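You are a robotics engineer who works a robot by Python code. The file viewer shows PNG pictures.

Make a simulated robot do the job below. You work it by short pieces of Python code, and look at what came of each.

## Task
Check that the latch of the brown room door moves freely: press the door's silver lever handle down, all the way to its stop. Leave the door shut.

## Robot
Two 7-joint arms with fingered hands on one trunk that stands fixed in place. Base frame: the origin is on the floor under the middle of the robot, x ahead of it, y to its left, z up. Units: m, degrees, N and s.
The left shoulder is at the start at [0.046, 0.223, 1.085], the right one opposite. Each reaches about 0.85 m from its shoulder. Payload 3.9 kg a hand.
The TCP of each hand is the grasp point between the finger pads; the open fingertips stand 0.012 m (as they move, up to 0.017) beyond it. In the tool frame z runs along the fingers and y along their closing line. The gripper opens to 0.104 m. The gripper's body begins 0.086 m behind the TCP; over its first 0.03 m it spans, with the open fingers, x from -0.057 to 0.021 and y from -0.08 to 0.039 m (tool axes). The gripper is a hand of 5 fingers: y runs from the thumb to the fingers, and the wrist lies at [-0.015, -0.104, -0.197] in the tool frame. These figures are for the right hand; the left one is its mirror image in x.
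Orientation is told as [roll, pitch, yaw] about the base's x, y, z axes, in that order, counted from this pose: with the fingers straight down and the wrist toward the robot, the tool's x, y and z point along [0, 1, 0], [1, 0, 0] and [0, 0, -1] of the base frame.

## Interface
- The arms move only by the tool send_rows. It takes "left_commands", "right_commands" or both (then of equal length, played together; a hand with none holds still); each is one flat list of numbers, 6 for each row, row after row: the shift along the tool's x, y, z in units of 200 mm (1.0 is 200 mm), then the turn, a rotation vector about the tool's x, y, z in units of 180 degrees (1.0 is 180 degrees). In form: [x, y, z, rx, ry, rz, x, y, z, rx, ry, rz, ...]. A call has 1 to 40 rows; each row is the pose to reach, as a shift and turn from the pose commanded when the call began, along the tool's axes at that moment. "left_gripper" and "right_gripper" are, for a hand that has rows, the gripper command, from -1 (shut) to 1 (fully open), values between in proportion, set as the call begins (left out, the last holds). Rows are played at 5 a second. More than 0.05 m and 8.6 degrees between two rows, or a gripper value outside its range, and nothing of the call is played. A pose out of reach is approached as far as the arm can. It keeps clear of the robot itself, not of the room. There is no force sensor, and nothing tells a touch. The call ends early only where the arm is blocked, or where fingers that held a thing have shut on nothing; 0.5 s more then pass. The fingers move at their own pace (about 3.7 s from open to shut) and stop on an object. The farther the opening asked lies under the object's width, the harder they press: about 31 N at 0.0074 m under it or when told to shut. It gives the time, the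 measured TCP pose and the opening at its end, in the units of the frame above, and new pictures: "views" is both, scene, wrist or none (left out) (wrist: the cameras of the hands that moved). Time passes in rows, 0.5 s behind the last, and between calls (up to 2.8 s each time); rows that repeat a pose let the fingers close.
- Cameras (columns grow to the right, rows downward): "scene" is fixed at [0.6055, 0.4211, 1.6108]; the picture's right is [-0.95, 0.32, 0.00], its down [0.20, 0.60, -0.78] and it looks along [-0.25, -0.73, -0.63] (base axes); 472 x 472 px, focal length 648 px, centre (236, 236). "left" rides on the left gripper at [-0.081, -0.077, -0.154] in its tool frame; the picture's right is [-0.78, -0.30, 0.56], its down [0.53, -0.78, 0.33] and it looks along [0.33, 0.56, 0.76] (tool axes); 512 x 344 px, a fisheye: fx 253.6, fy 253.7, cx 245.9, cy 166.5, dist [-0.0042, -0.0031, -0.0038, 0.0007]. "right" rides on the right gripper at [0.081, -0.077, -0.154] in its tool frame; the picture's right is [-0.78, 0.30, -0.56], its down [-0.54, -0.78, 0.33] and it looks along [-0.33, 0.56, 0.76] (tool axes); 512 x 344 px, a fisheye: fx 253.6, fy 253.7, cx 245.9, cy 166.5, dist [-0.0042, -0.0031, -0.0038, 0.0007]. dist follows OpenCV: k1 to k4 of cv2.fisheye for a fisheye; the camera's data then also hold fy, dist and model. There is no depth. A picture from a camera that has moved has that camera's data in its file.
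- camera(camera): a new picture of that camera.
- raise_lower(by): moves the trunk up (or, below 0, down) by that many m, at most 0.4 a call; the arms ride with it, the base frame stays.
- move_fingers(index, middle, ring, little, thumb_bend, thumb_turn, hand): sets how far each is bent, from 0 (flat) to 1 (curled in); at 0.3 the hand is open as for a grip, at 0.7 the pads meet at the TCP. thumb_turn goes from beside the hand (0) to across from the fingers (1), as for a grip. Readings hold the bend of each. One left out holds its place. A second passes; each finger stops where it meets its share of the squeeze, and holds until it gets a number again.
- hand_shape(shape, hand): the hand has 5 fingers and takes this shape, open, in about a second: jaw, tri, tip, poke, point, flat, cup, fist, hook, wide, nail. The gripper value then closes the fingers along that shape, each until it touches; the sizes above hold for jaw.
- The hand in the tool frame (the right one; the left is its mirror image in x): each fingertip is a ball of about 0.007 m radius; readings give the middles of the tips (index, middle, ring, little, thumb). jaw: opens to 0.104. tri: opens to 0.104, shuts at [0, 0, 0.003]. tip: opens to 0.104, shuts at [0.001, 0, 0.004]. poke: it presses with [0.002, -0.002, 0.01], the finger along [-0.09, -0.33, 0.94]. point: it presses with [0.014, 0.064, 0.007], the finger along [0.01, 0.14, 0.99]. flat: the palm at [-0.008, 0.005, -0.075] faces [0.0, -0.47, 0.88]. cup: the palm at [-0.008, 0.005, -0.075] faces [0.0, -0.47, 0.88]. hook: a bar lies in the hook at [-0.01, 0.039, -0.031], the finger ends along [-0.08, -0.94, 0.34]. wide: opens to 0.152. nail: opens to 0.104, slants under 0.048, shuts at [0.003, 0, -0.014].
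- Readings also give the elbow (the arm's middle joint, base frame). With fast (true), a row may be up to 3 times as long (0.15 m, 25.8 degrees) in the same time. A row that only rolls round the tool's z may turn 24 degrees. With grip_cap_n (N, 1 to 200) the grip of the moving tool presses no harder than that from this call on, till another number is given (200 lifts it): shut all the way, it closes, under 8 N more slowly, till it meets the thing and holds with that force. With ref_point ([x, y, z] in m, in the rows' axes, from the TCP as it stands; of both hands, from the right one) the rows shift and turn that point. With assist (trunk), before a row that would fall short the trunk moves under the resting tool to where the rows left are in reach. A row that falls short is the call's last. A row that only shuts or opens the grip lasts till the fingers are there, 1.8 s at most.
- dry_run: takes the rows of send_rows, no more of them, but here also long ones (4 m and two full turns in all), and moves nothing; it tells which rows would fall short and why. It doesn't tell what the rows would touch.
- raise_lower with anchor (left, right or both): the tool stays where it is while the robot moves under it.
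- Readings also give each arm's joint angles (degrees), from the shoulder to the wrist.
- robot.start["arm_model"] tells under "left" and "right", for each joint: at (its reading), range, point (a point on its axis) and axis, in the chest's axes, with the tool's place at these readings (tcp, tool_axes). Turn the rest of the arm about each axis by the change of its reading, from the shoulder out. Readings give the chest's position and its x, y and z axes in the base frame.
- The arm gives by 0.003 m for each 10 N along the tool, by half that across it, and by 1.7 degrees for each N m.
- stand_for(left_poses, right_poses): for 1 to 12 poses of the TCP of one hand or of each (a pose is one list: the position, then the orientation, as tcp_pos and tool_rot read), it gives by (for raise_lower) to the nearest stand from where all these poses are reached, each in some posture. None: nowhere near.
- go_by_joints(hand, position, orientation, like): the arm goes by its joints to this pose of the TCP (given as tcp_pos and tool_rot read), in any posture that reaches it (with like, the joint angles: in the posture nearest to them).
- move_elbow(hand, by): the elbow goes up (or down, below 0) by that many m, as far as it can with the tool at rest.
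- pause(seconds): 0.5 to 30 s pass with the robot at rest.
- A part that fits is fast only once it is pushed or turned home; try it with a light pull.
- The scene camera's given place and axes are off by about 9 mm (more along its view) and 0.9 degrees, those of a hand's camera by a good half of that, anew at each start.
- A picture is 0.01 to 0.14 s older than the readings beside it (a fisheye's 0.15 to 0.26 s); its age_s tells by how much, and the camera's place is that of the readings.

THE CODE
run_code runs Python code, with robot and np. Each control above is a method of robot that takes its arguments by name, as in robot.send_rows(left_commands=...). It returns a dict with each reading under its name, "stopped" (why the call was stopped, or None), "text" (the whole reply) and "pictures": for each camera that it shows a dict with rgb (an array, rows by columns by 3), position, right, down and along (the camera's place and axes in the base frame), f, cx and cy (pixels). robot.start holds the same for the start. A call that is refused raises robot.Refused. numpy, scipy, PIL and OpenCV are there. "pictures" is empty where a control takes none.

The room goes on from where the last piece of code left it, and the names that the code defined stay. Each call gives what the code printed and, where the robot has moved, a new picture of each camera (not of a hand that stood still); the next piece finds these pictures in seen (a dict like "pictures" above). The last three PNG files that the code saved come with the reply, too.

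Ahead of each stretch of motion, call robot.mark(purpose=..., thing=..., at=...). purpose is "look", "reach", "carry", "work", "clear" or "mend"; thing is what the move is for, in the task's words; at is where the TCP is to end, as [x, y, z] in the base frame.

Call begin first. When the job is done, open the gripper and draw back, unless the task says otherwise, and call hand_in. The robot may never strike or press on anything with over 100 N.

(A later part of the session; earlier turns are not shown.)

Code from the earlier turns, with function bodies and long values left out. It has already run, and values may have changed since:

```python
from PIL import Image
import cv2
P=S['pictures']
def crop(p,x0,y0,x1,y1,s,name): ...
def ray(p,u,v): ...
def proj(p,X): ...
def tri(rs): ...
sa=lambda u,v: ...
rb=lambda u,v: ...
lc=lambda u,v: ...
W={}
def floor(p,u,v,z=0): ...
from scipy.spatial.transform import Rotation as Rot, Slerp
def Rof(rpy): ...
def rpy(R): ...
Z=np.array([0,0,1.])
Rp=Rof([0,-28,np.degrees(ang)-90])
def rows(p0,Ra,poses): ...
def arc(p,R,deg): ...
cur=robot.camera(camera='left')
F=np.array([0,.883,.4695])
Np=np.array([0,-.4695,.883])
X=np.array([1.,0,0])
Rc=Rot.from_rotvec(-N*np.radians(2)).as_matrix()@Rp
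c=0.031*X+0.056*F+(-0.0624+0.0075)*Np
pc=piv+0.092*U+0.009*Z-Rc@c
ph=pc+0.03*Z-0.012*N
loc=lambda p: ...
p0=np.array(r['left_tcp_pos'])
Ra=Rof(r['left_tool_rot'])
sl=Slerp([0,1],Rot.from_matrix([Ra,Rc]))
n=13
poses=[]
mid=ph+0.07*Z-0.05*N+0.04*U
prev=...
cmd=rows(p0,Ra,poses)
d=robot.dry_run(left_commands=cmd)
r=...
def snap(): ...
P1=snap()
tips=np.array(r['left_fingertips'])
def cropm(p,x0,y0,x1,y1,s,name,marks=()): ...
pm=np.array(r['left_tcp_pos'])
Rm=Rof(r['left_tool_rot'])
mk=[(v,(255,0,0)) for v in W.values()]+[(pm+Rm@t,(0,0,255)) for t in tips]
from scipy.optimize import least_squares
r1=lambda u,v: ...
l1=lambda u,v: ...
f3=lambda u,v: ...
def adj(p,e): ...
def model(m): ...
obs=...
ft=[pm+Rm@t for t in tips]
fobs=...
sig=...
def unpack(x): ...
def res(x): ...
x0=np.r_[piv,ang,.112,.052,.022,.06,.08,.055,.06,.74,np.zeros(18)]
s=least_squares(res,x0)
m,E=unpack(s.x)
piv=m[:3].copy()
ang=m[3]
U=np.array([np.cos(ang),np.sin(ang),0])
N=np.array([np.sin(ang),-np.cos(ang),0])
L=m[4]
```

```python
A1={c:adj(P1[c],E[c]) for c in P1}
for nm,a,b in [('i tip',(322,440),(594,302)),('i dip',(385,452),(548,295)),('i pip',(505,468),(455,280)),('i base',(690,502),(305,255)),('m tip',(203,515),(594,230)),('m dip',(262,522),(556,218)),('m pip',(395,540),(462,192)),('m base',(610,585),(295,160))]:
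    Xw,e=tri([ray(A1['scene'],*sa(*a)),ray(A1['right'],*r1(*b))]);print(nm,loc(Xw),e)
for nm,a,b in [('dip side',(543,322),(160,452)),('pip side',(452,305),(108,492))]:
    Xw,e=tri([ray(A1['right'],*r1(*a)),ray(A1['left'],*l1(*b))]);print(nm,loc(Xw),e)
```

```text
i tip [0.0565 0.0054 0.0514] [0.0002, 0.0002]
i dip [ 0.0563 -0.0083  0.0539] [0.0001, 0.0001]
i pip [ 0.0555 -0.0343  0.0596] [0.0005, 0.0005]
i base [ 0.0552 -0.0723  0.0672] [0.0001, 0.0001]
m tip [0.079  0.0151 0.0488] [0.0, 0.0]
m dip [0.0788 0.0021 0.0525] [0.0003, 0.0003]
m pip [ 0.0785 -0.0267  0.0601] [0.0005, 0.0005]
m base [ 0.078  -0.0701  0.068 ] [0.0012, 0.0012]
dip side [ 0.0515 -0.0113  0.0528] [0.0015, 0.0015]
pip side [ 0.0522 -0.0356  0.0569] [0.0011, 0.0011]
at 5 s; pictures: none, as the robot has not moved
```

```python
t=np.radians(39.5);F=np.array([0,np.cos(t),np.sin(t)]);Np=np.array([0,-np.sin(t),np.cos(t)])
print(np.c_[tips@X,tips@F,tips@Np])
Rc=Rof([0,-39.5,np.degrees(ang)-90])
c=0.0099*X+0.043*F-0.0818*Np
pc=piv+0.0825*U+0.016*Z-Rc@c
pcmd,Rcmd=pm.copy(),Rm.copy()
sl=Slerp([0,1],Rot.from_matrix([Rcmd,Rc]))
c0=pcmd+Rcmd@c;c1=pc+Rc@c
poses=[]
for sh,sv in ((.25,.12),(.65,.38),(.92,.7),(1,1)):
    R=sl(sh).as_matrix();cc=c0+(c1-c0)*np.array([sh,sh,sv]);poses.append((cc-R@c,R))
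poses+=[arc(pc,Rc,d) for d in (5,10,15,20,25,30)]
print([loc(pc+Rc@t) for t in tips])
d=robot.dry_run(left_commands=rows(pcmd,Rcmd,poses+[arc(pc,Rc,d) for d in (36,42,48,54,60)]));print(d['text'])
def report(r):
    p=np.array(r['left_tcp_pos']);R=Rof(r['left_tool_rot'])
    print('stopped',r['stopped'],'bend',r['left_bend'],'tips moved',np.array(r['left_fingertips'])-tips)
    print('tcp err (x,f,n)',np.array([X,F,Np])@Rcmd.T@(p-pcmd),'rot err',np.array([X,F,Np])@Rot.from_matrix(Rcmd.T@R).as_rotvec(degrees=True))
    q=loc(p+R@c);print('contact',q,'angle',np.degrees(np.arctan2(-q[2],q[0])+np.arcsin(.016/np.hypot(q[0],q[2]))))
    print(r['left_joint angles'],r['left_elbow'],r['chest position'])
if 'every row is in reach' in d['text']:
    robot.mark(purpose='work',thing='silver lever handle',at=[float(x) for x in poses[-1][0]])
    r=robot.send_rows(left_commands=rows(pcmd,Rcmd,poses));pcmd,Rcmd=poses[-1];report(r)
def show(angs):
    Q=snap();A={k:adj(Q[k],E[k]) for k in Q};M=model(m)
    mk=[(M[k],(255,0,0)) for k in ('TL','TR','BL','BR','bend')]+[(arc(piv+L*U,Rc,a)[0],(255,255,0) if a%10==0 else (0,255,255)) for a in angs]
    cropm(A['scene'],40,225,170,405,6,'a.png',mk);cropm(A['right'],150,60,290,180,7,'b.png',mk);cropm(A['left'],150,10,360,200,5,'c.png',mk)
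    return A
A30=show(range(0,55,5))
```

```text
[[-0.0123  0.0594 -0.0822]
 [ 0.0099  0.0696 -0.0815]
 [ 0.033   0.0604 -0.0809]
 [ 0.0541  0.0359 -0.0718]
 [-0.0398  0.013  -0.0713]]
[array([0.0603, 0.0164, 0.0164]), array([0.0825, 0.0266, 0.0157]), array([0.1056, 0.0174, 0.0151]), array([ 0.1267, -0.0071,  0.006 ]), array([ 0.0328, -0.03  ,  0.0055])]
every row is in reach
left fingertips at the last pose, as now bent (base frame): [[0.587, -0.208, 0.975], [0.602, -0.208, 0.956], [0.603, -0.194, 0.935], [0.587, -0.175, 0.912], [0.538, -0.192, 0.994]]
stopped None bend [0.0, 0.0, 0.0, 0.02, 0.7, 0.0] tips moved [[ 0.0006 -0.0014 -0.0003]
 [ 0.0013  0.0015 -0.0012]
 [ 0.      0.      0.    ]
 [-0.0002  0.0006 -0.0003]
 [ 0.      0.      0.    ]]
tcp err (x,f,n) [-0.0004 -0.     -0.0013] rot err [-0.5274  0.2999  0.0806]
contact [ 0.0795 -0.0008 -0.0254] angle 28.785008918091577
[59.0, 10.9, -59.2, 97.3, 24.8, -37.1, 56.5] [0.3075, 0.2685, 0.8935] [0.0066, -0.0003, 1.0894]
at 7 s; pictures: scene, left, a.png, b.png, c.png
```

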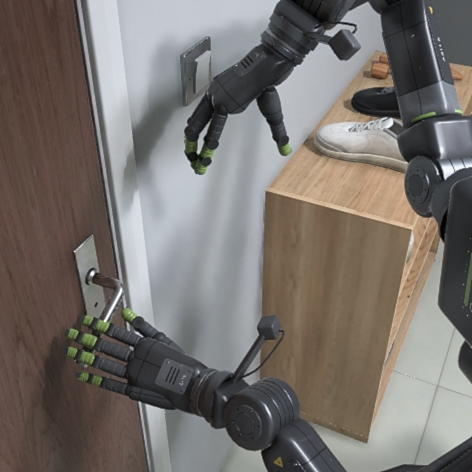

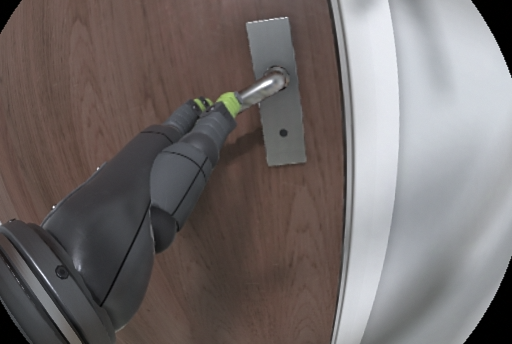

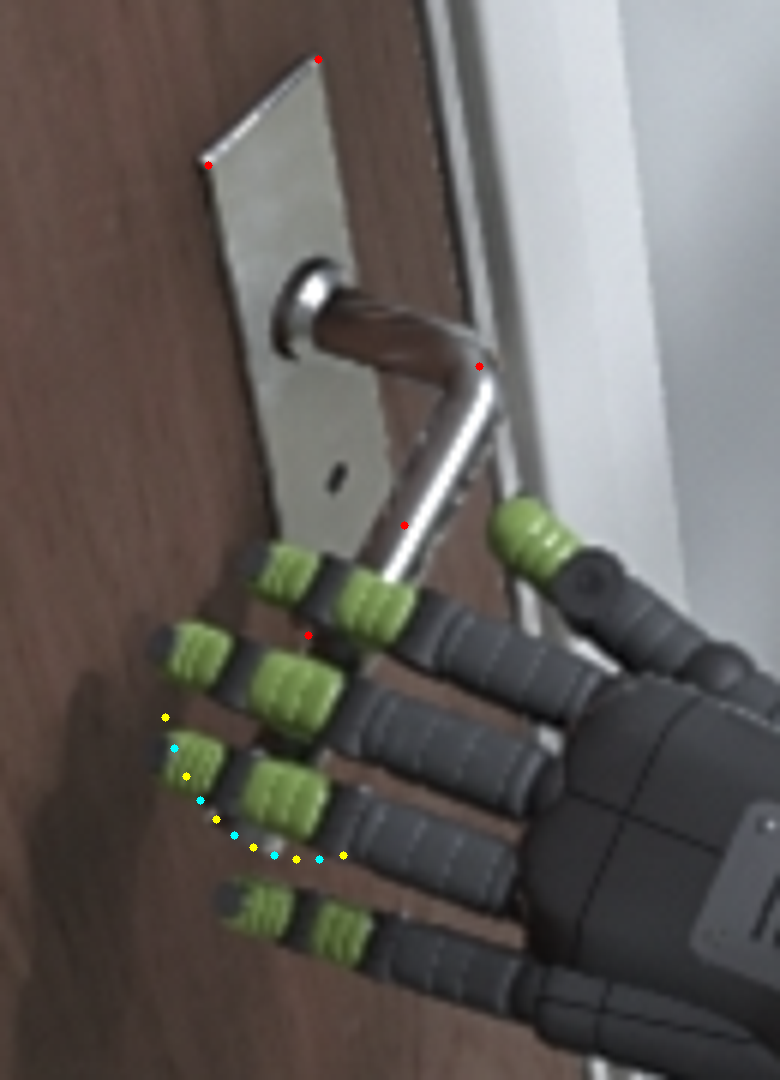

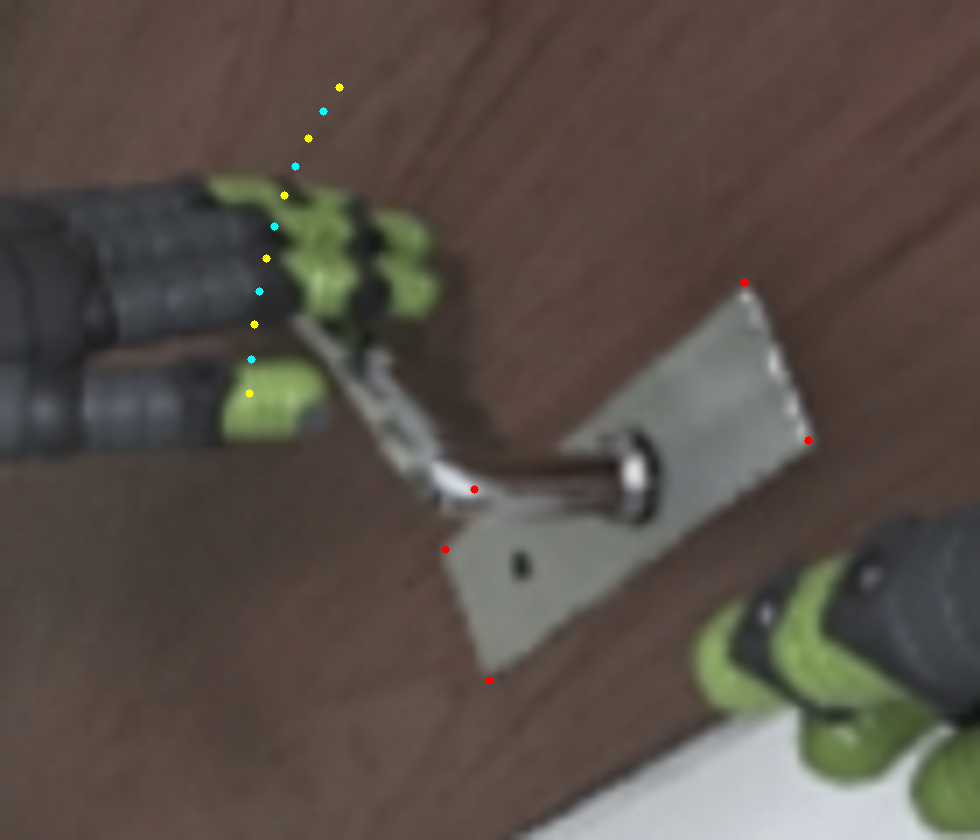

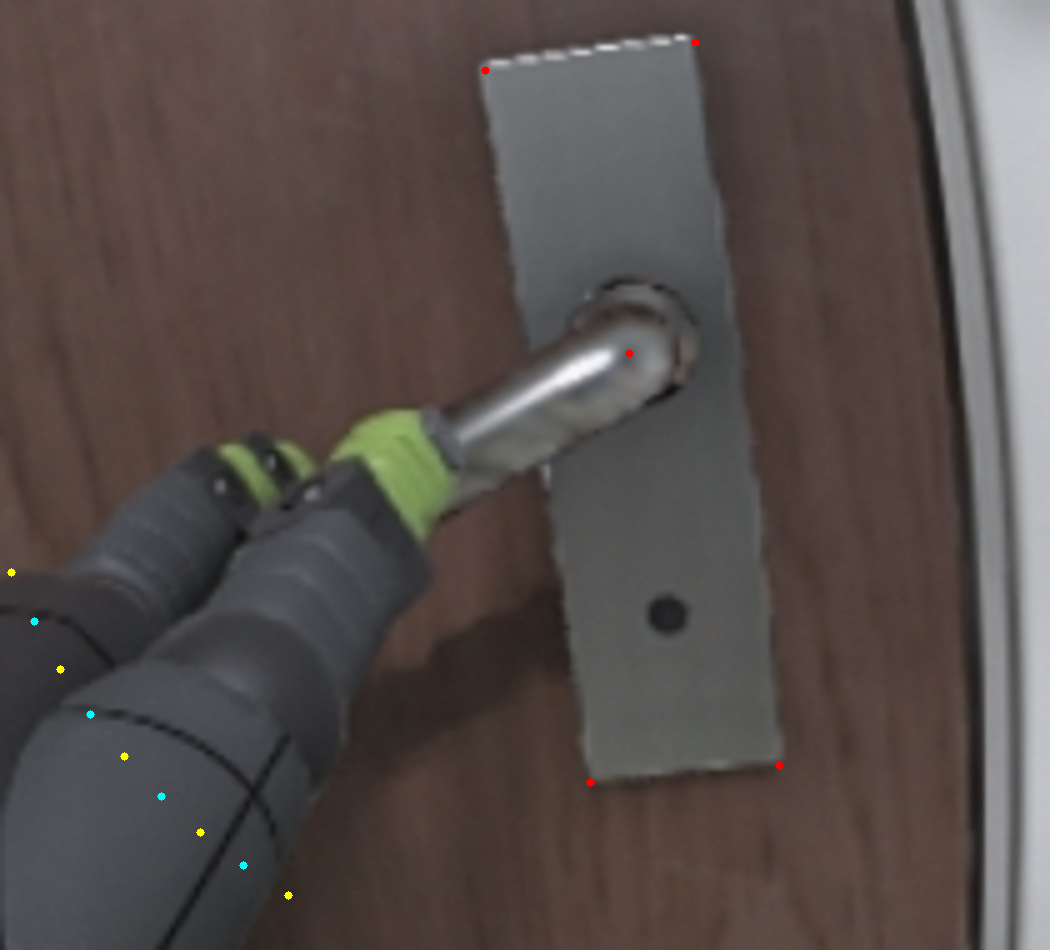

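```python
def fang(r):
    p=np.array(r['left_tcp_pos']);R=Rof(r['left_tool_rot']);o=[]
    for t in np.array(r['left_fingertips'])[:3]:
        q=loc(p+R@t);o.append(np.degrees(np.arctan2(-q[2],q[0])+np.arcsin(.016/np.hypot(q[0],q[2]))))
    return np.array(o)
print(fang(r))
th=30;AS={30:A30}
while th<54:
    poses=[arc(pc,Rc,th+3),arc(pc,Rc,th+6)];th+=6
    robot.mark(purpose='work',thing='silver lever handle',at=[float(x) for x in poses[-1][0]])
    r=robot.send_rows(left_commands=rows(pcmd,Rcmd,poses));pcmd,Rcmd=poses[-1]
    print('---',th,fang(r));report(r)
    AS[th]=show(range(20,65,5))
    if r['stopped'] or th-fang(r)[1:].mean()>2.6: break
```

```text
[28.6156 27.5718 29.415 ]
--- 36 [33.6721 32.1235 33.6756]
stopped None bend [0.01, 0.0, 0.0, 0.02, 0.7, 0.0] tips moved [[ 0.0014 -0.0023  0.0019]
 [ 0.0012  0.0004 -0.0006]
 [ 0.      0.      0.    ]
 [-0.0002  0.0006 -0.0003]
 [ 0.      0.      0.    ]]
tcp err (x,f,n) [ 0.0003  0.0002 -0.0043] rot err [-0.8414  0.1592  0.469 ]
contact [ 0.0788 -0.0009 -0.0314] angle 32.604267289529226
[56.4, 9.9, -57.6, 97.0, 25.6, -35.3, 58.6] [0.3016, 0.2637, 0.8788] [0.0069, -0.0003, 1.0894]
at 8 s; pictures: scene, left, a.png, b.png, c.png
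```

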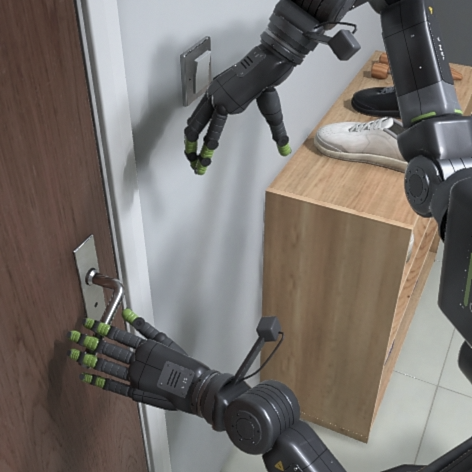

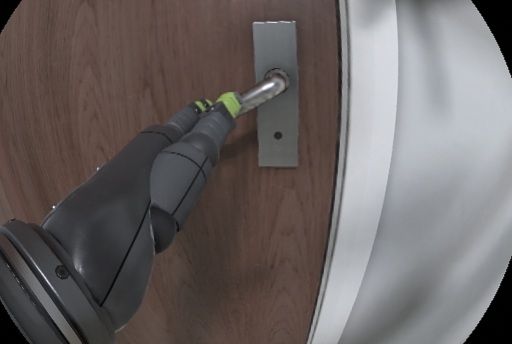

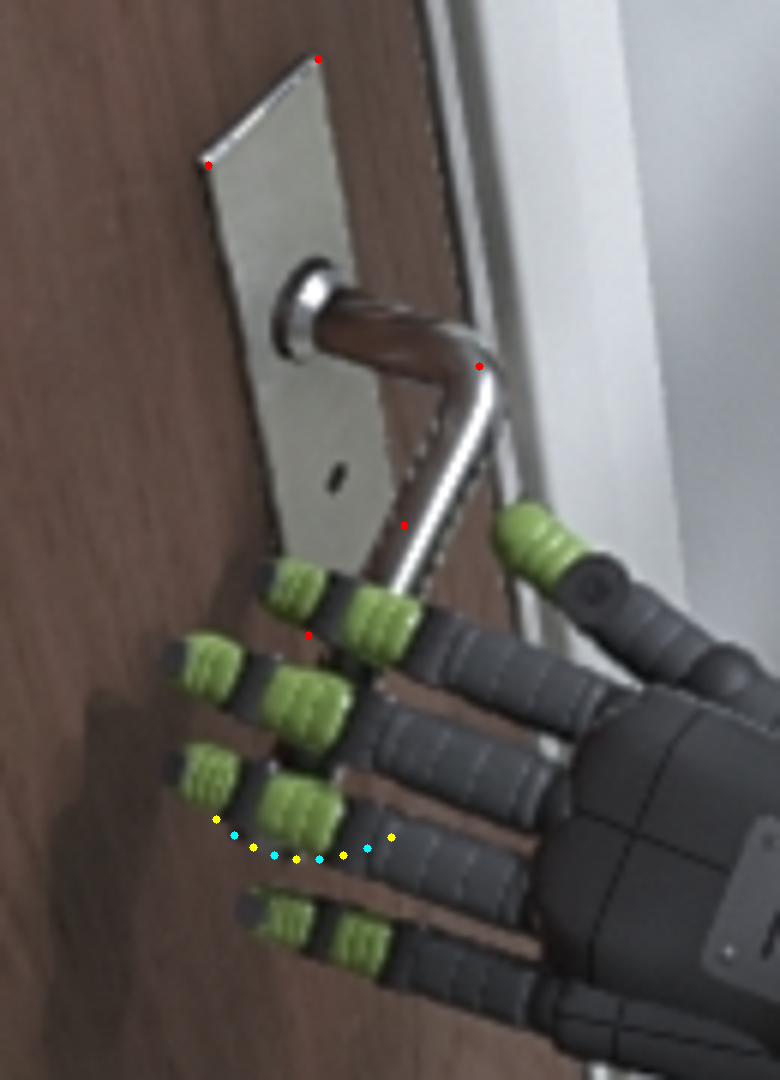

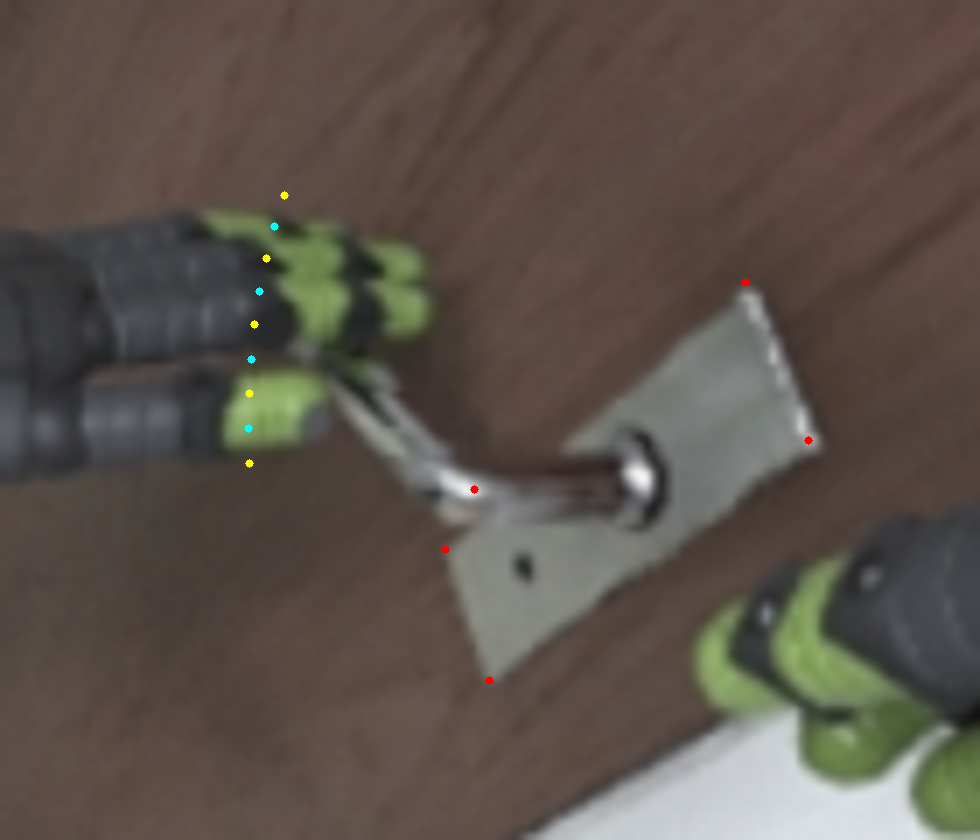

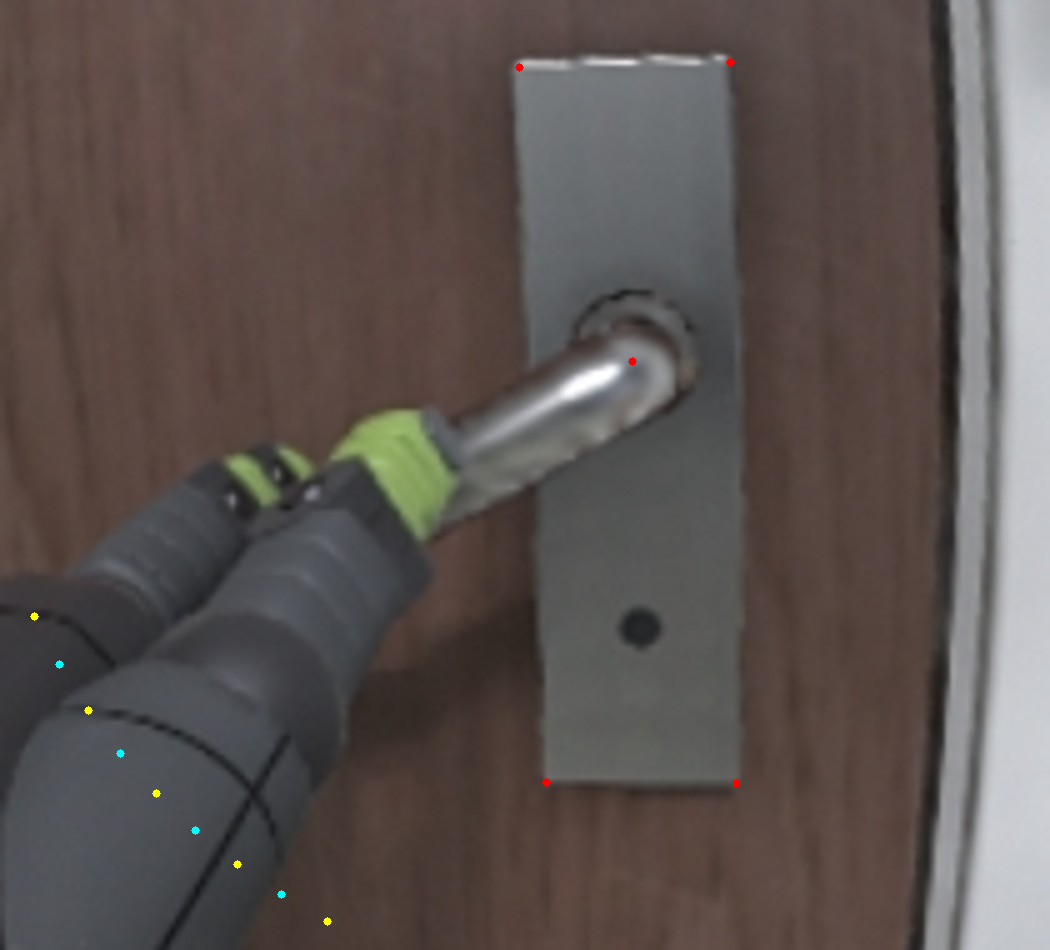

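```python
def step(d):
    global th,r,pcmd,Rcmd
    poses=[arc(pc,Rc,th+d/2),arc(pc,Rc,th+d)];th+=d
    robot.mark(purpose='work',thing='silver lever handle',at=[float(x) for x in poses[-1][0]])
    r=robot.send_rows(left_commands=rows(pcmd,Rcmd,poses));pcmd,Rcmd=poses[-1]
    print('---',th,fang(r));report(r)
    AS[th]=show(range(20,65,5))
step(5)
```

```text
--- 41 [39.563  38.5363 39.7977]
stopped None bend [0.0, 0.0, 0.0, 0.02, 0.7, 0.0] tips moved [[ 0.0006 -0.0013  0.0014]
 [ 0.0012  0.0004 -0.0006]
 [ 0.      0.      0.    ]
 [ 0.0013 -0.0001 -0.0004]
 [ 0.      0.      0.    ]]
tcp err (x,f,n) [-0.0011 -0.0014 -0.0026] rot err [-0.4897  0.0949  0.2446]
contact [ 0.0737 -0.002  -0.0389] angle 38.92642649122686
[54.5, 9.0, -56.4, 96.9, 26.5, -35.0, 60.6] [0.2913, 0.2584, 0.8711] [0.0069, -0.0003, 1.0894]
at 9 s; pictures: scene, left, a.png, b.png, c.png
```

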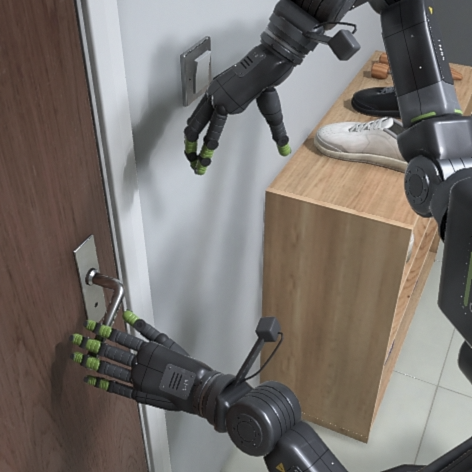

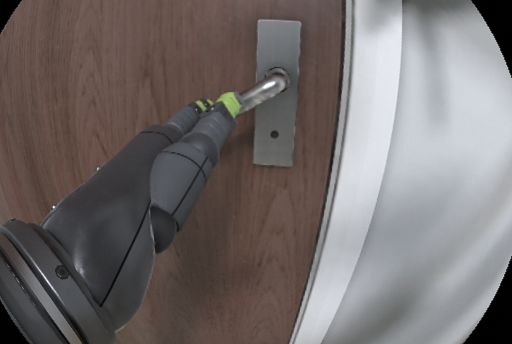

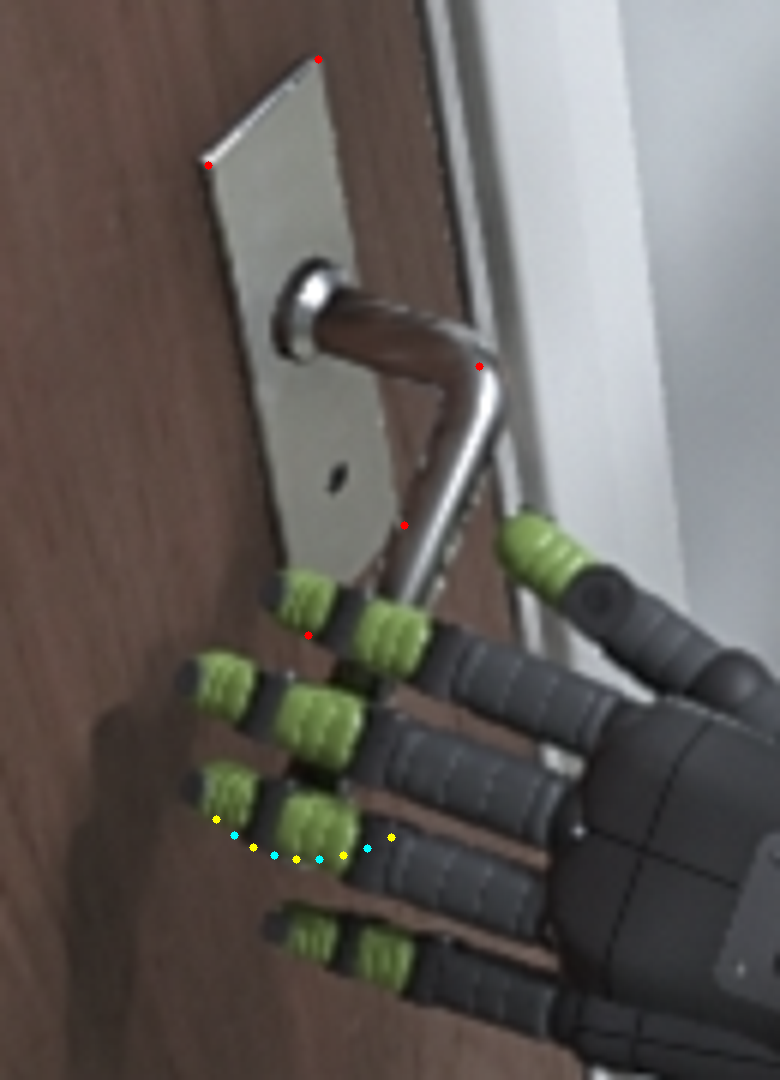

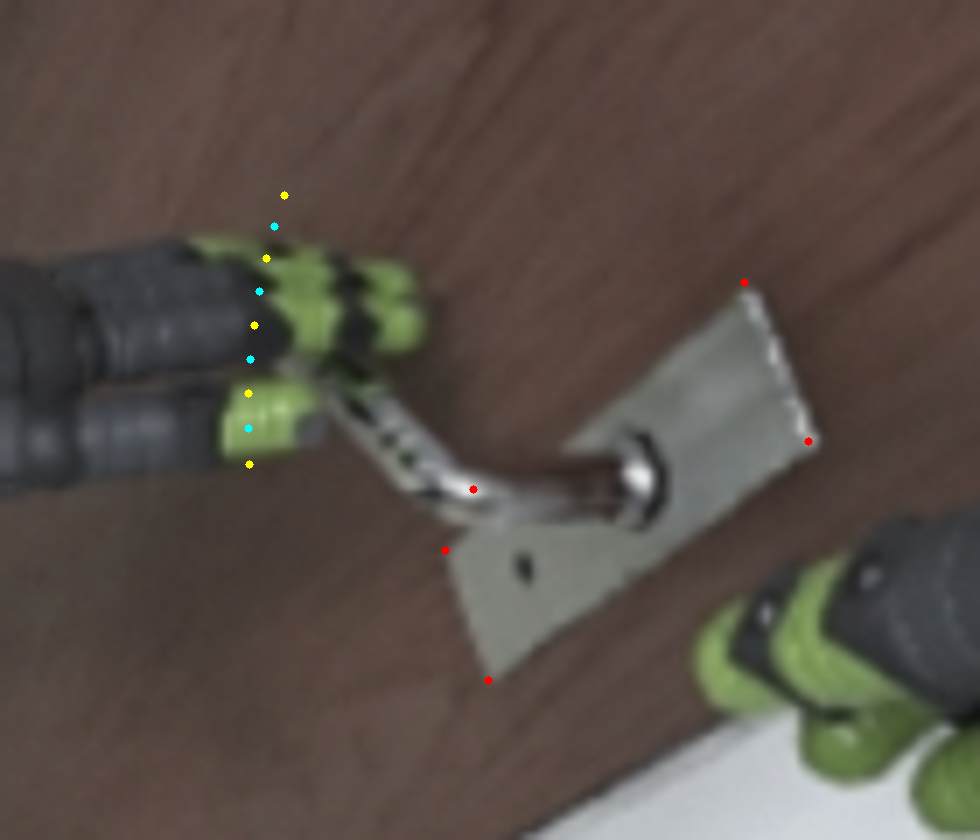

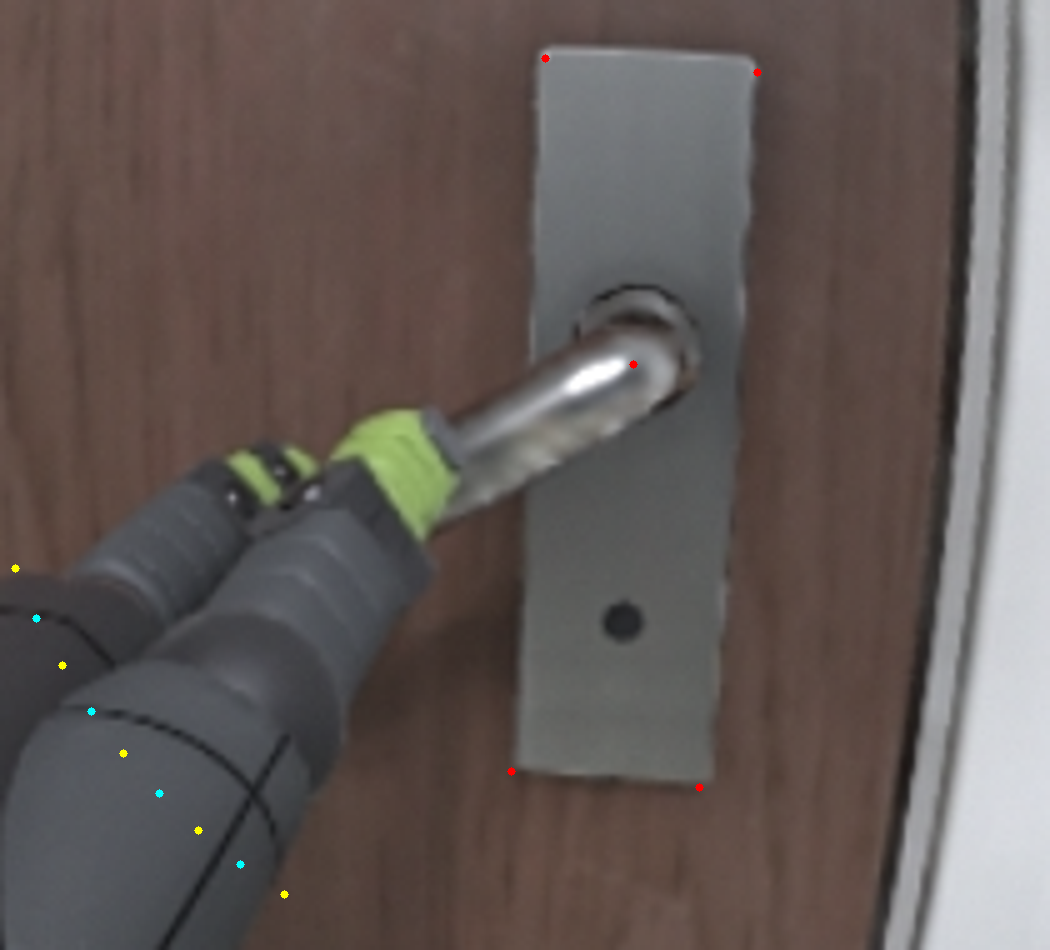

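```python
step(7)
```

```text
--- 48 [41.7411 38.4891 42.9827]
stopped None bend [0.0, 0.0, 0.0, 0.02, 0.7, 0.0] tips moved [[-0.0007 -0.0026  0.0013]
 [ 0.0008  0.0035 -0.0038]
 [ 0.0002 -0.0001 -0.0015]
 [ 0.0013 -0.0001 -0.0004]
 [ 0.      0.      0.    ]]
tcp err (x,f,n) [-0.0005 -0.0006 -0.0079] rot err [-0.9953  0.3338  0.2664]
contact [ 0.0728 -0.002  -0.0439] angle 41.9758922319279
[51.4, 7.4, -54.3, 96.9, 26.6, -33.9, 63.4] [0.2812, 0.2472, 0.8555] [0.0067, -0.0005, 1.0893]
at 10 s; pictures: scene, left, a.png, b.png, c.png
```

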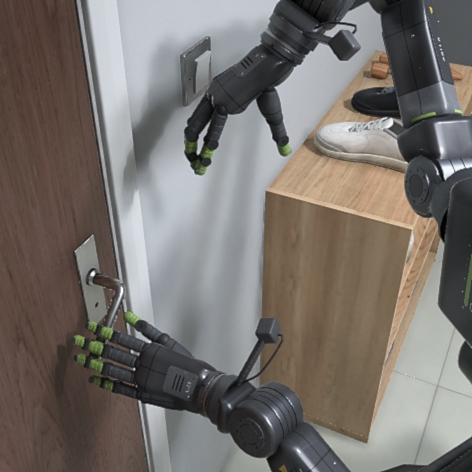

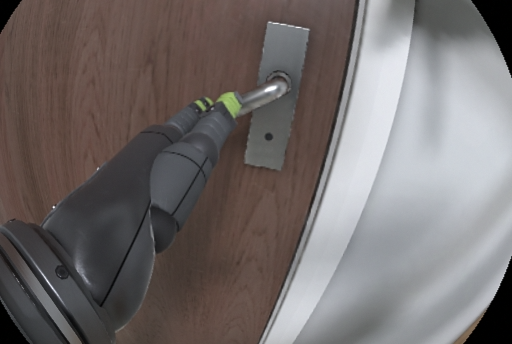

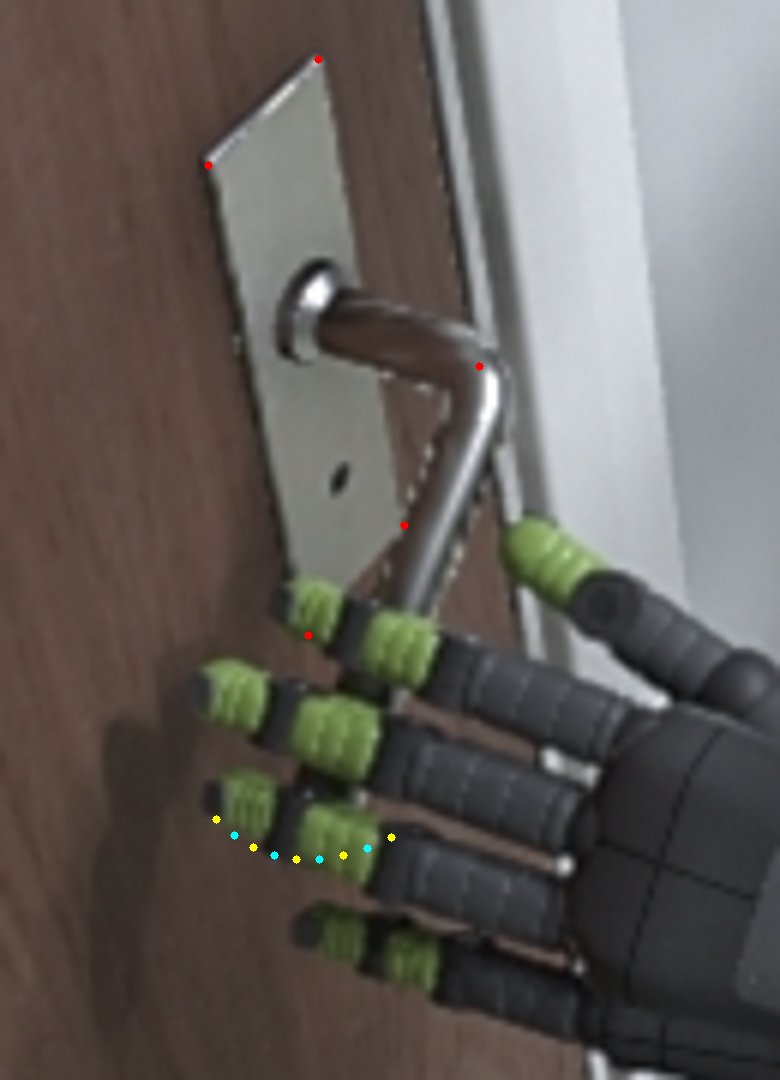

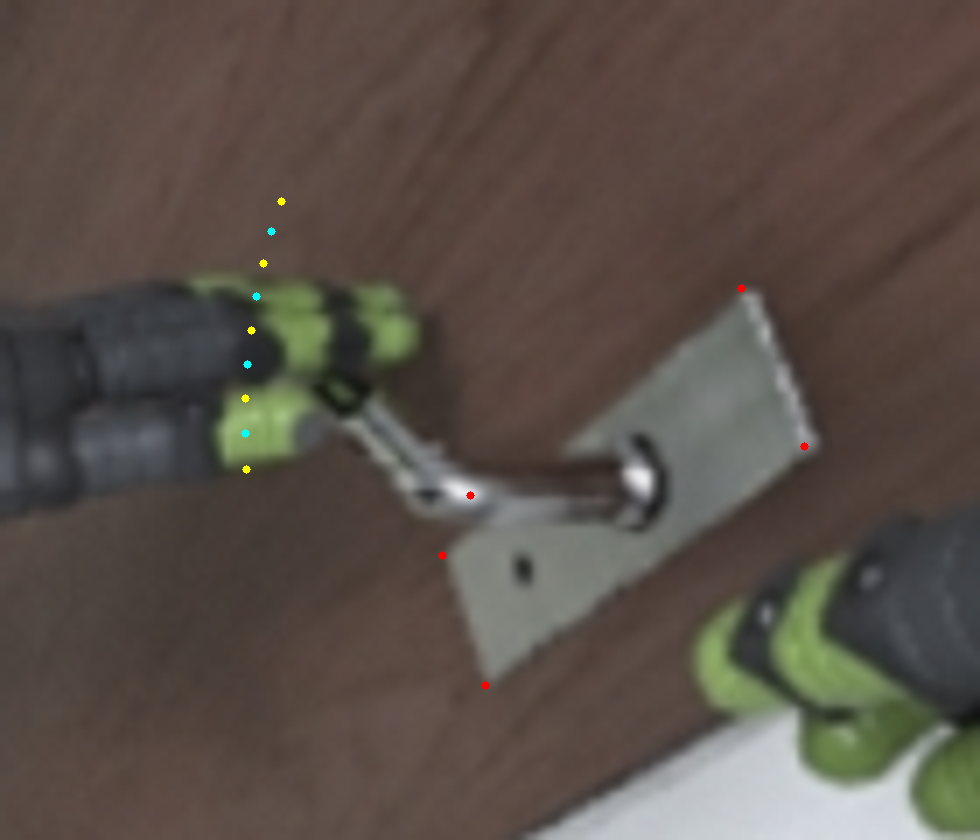

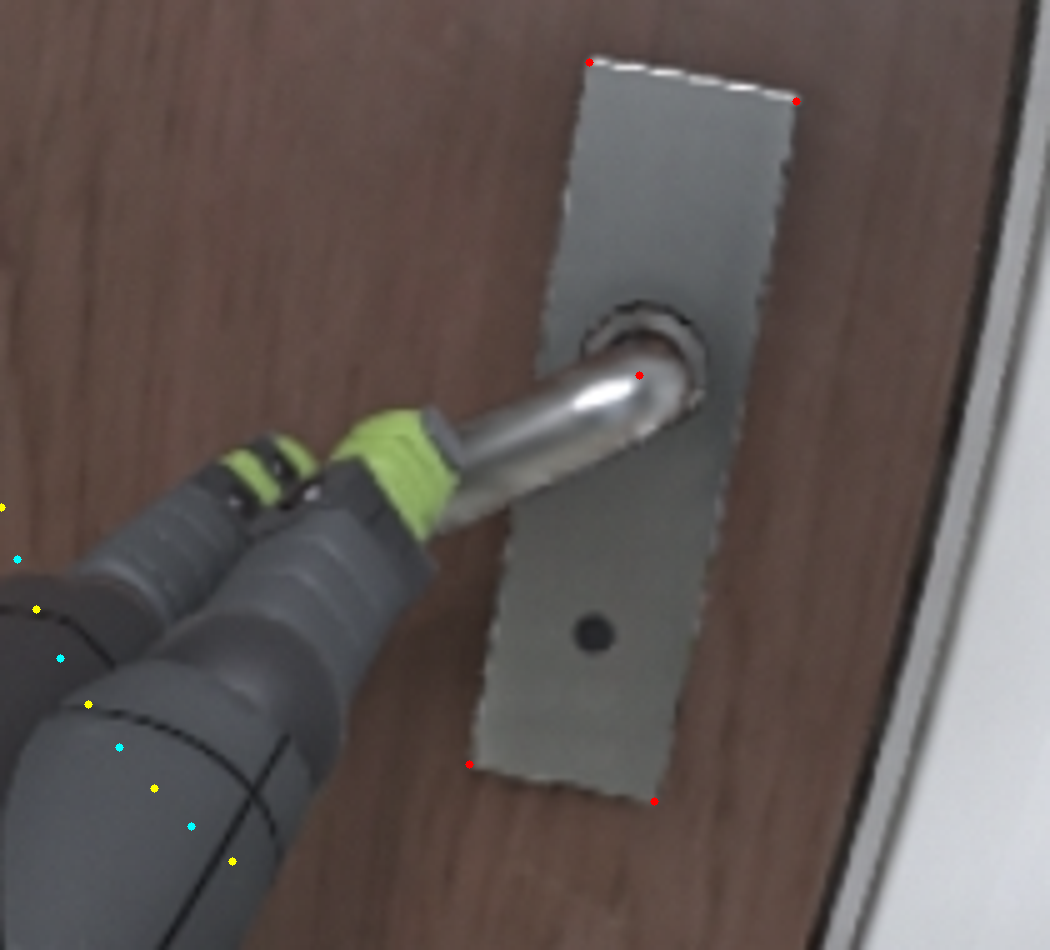

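```python
from scipy.ndimage import map_coordinates
def projv(p,Xs):
    d=Xs-p['position'];x,y,z=d@p['right'],d@p['down'],d@p['along']
    if p.get('model')=='fisheye':
        rr=np.hypot(x,y);t=np.arctan2(rr,z);k=p['dist'];td=t*(1+k[0]*t**2+k[1]*t**4+k[2]*t**6+k[3]*t**8)
        return p['cx']+p['f']*td*x/rr,p['cy']+p['fy']*td*y/rr
    return p['cx']+p['f']*x/z-.5,p['cy']+p['f']*y/z-.5
cs={30:[(483,69),(693,42),(588,781),(782,764),(667,614)],36:[(516,66),(729,62),(545,781),(742,783),(640,627)],41:[(541,52),(756,62),(517,769),(713,781),(622,621)],48:[(587,64),(798,102),(472,767),(661,800),(593,633)]}
M=model(m);out=[]
for k,uv in cs.items():
    p=AS[k]['left'];uv=np.array(uv)/5+[149.5,9.5]
    f=lambda e:np.r_[np.ravel([proj(adj(p,e),M[n])-q for n,q in zip(('TL','TR','BL','BR','key'),uv)])/.5,e/[.001,.001,.001,.004,.004,.004]]
    p=adj(p,least_squares(f,np.zeros(6)).x)
    a=np.radians(40);e1=np.cos(a)*U-np.sin(a)*Z;e2=np.sin(a)*U+np.cos(a)*Z
    s1,s2=np.meshgrid(np.linspace(.055,-.015,700),np.linspace(.016,-.016,320))
    u,v=projv(p,piv+s1[...,None]*e1+s2[...,None]*e2)
    im=cv2.remap(np.array(p['rgb'],dtype=np.uint8),u.astype('f4'),v.astype('f4'),cv2.INTER_CUBIC)
    for y in (75,245):cv2.line(im,(0,y),(700,y),(255,255,0),1)
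    cv2.putText(im,str(k),(10,30),0,1,(255,0,0),2);out.append(im)
Image.fromarray(np.vstack([np.hstack(out[:2]),np.hstack(out[2:])])).save('a.png')
o=[]
for k in cs:
    g=np.array(AS[k]['scene']['rgb'],dtype=np.uint8)[275:335,90:130]
    im=cv2.resize(g,None,fx=9,fy=9,interpolation=cv2.INTER_CUBIC)
    for x in range(0,360,45):cv2.line(im,(x,0),(x,540),(255,255,0),1)
    o.append(im)
Image.fromarray(np.hstack(o)).save('b.png')
```

```text
at 10 s; pictures: a.png, b.png
```

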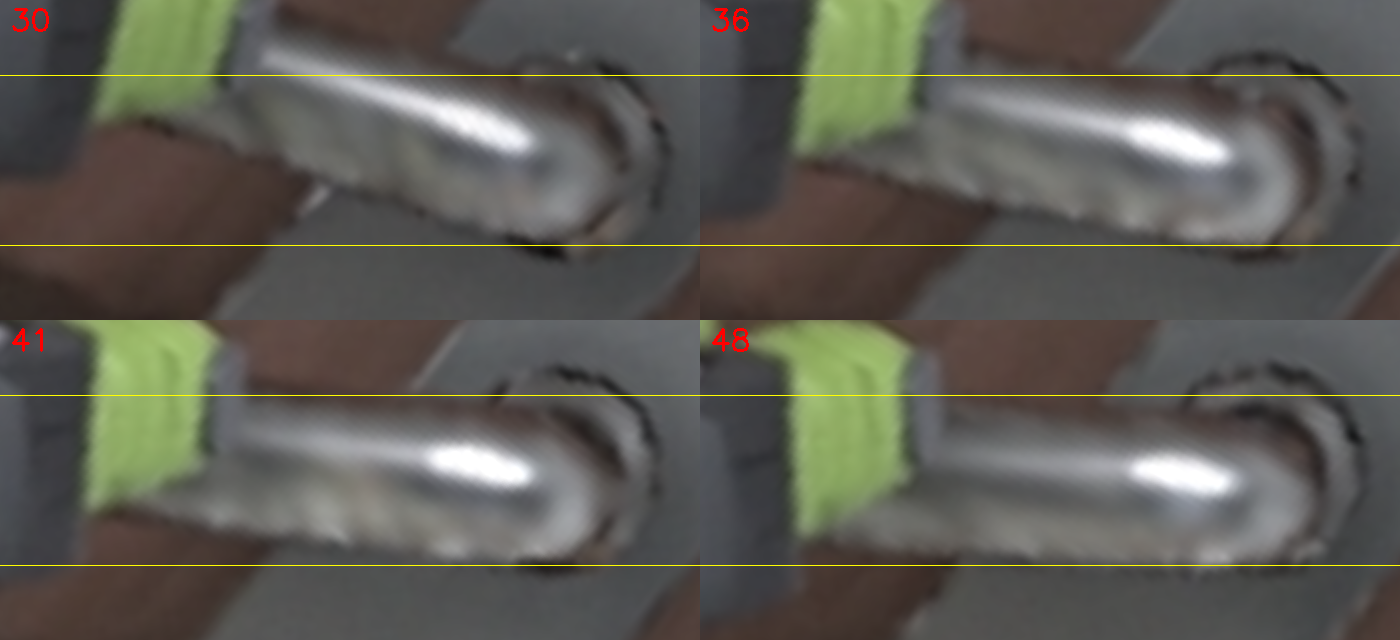

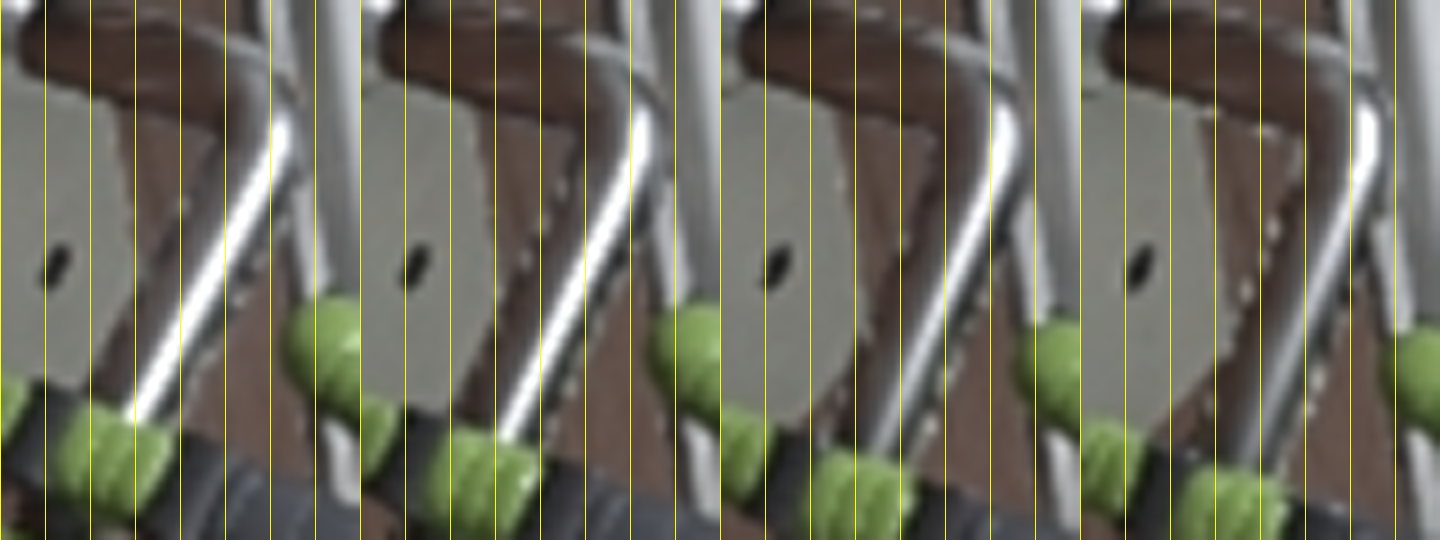

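```python
step(3)
```

```text
--- 51 [42.5767 41.9978 44.1746]
stopped None bend [0.01, 0.0, 0.0, 0.02, 0.7, 0.0] tips moved [[ 0.0001 -0.0031  0.0007]
 [ 0.0011  0.0014 -0.0013]
 [-0.0008  0.001  -0.0016]
 [ 0.0016  0.0003 -0.0011]
 [ 0.      0.      0.    ]]
tcp err (x,f,n) [-0.0006 -0.0033 -0.0095] rot err [-1.6624  0.5411  0.3564]
contact [ 0.0717 -0.0056 -0.0459] angle 43.47890164038004
[49.8, 6.7, -53.3, 97.2, 26.2, -33.4, 64.6] [0.2764, 0.2465, 0.85] [0.0077, 0.0001, 1.0885]
at 11 s; pictures: scene, left, a.png, b.png, c.png
```

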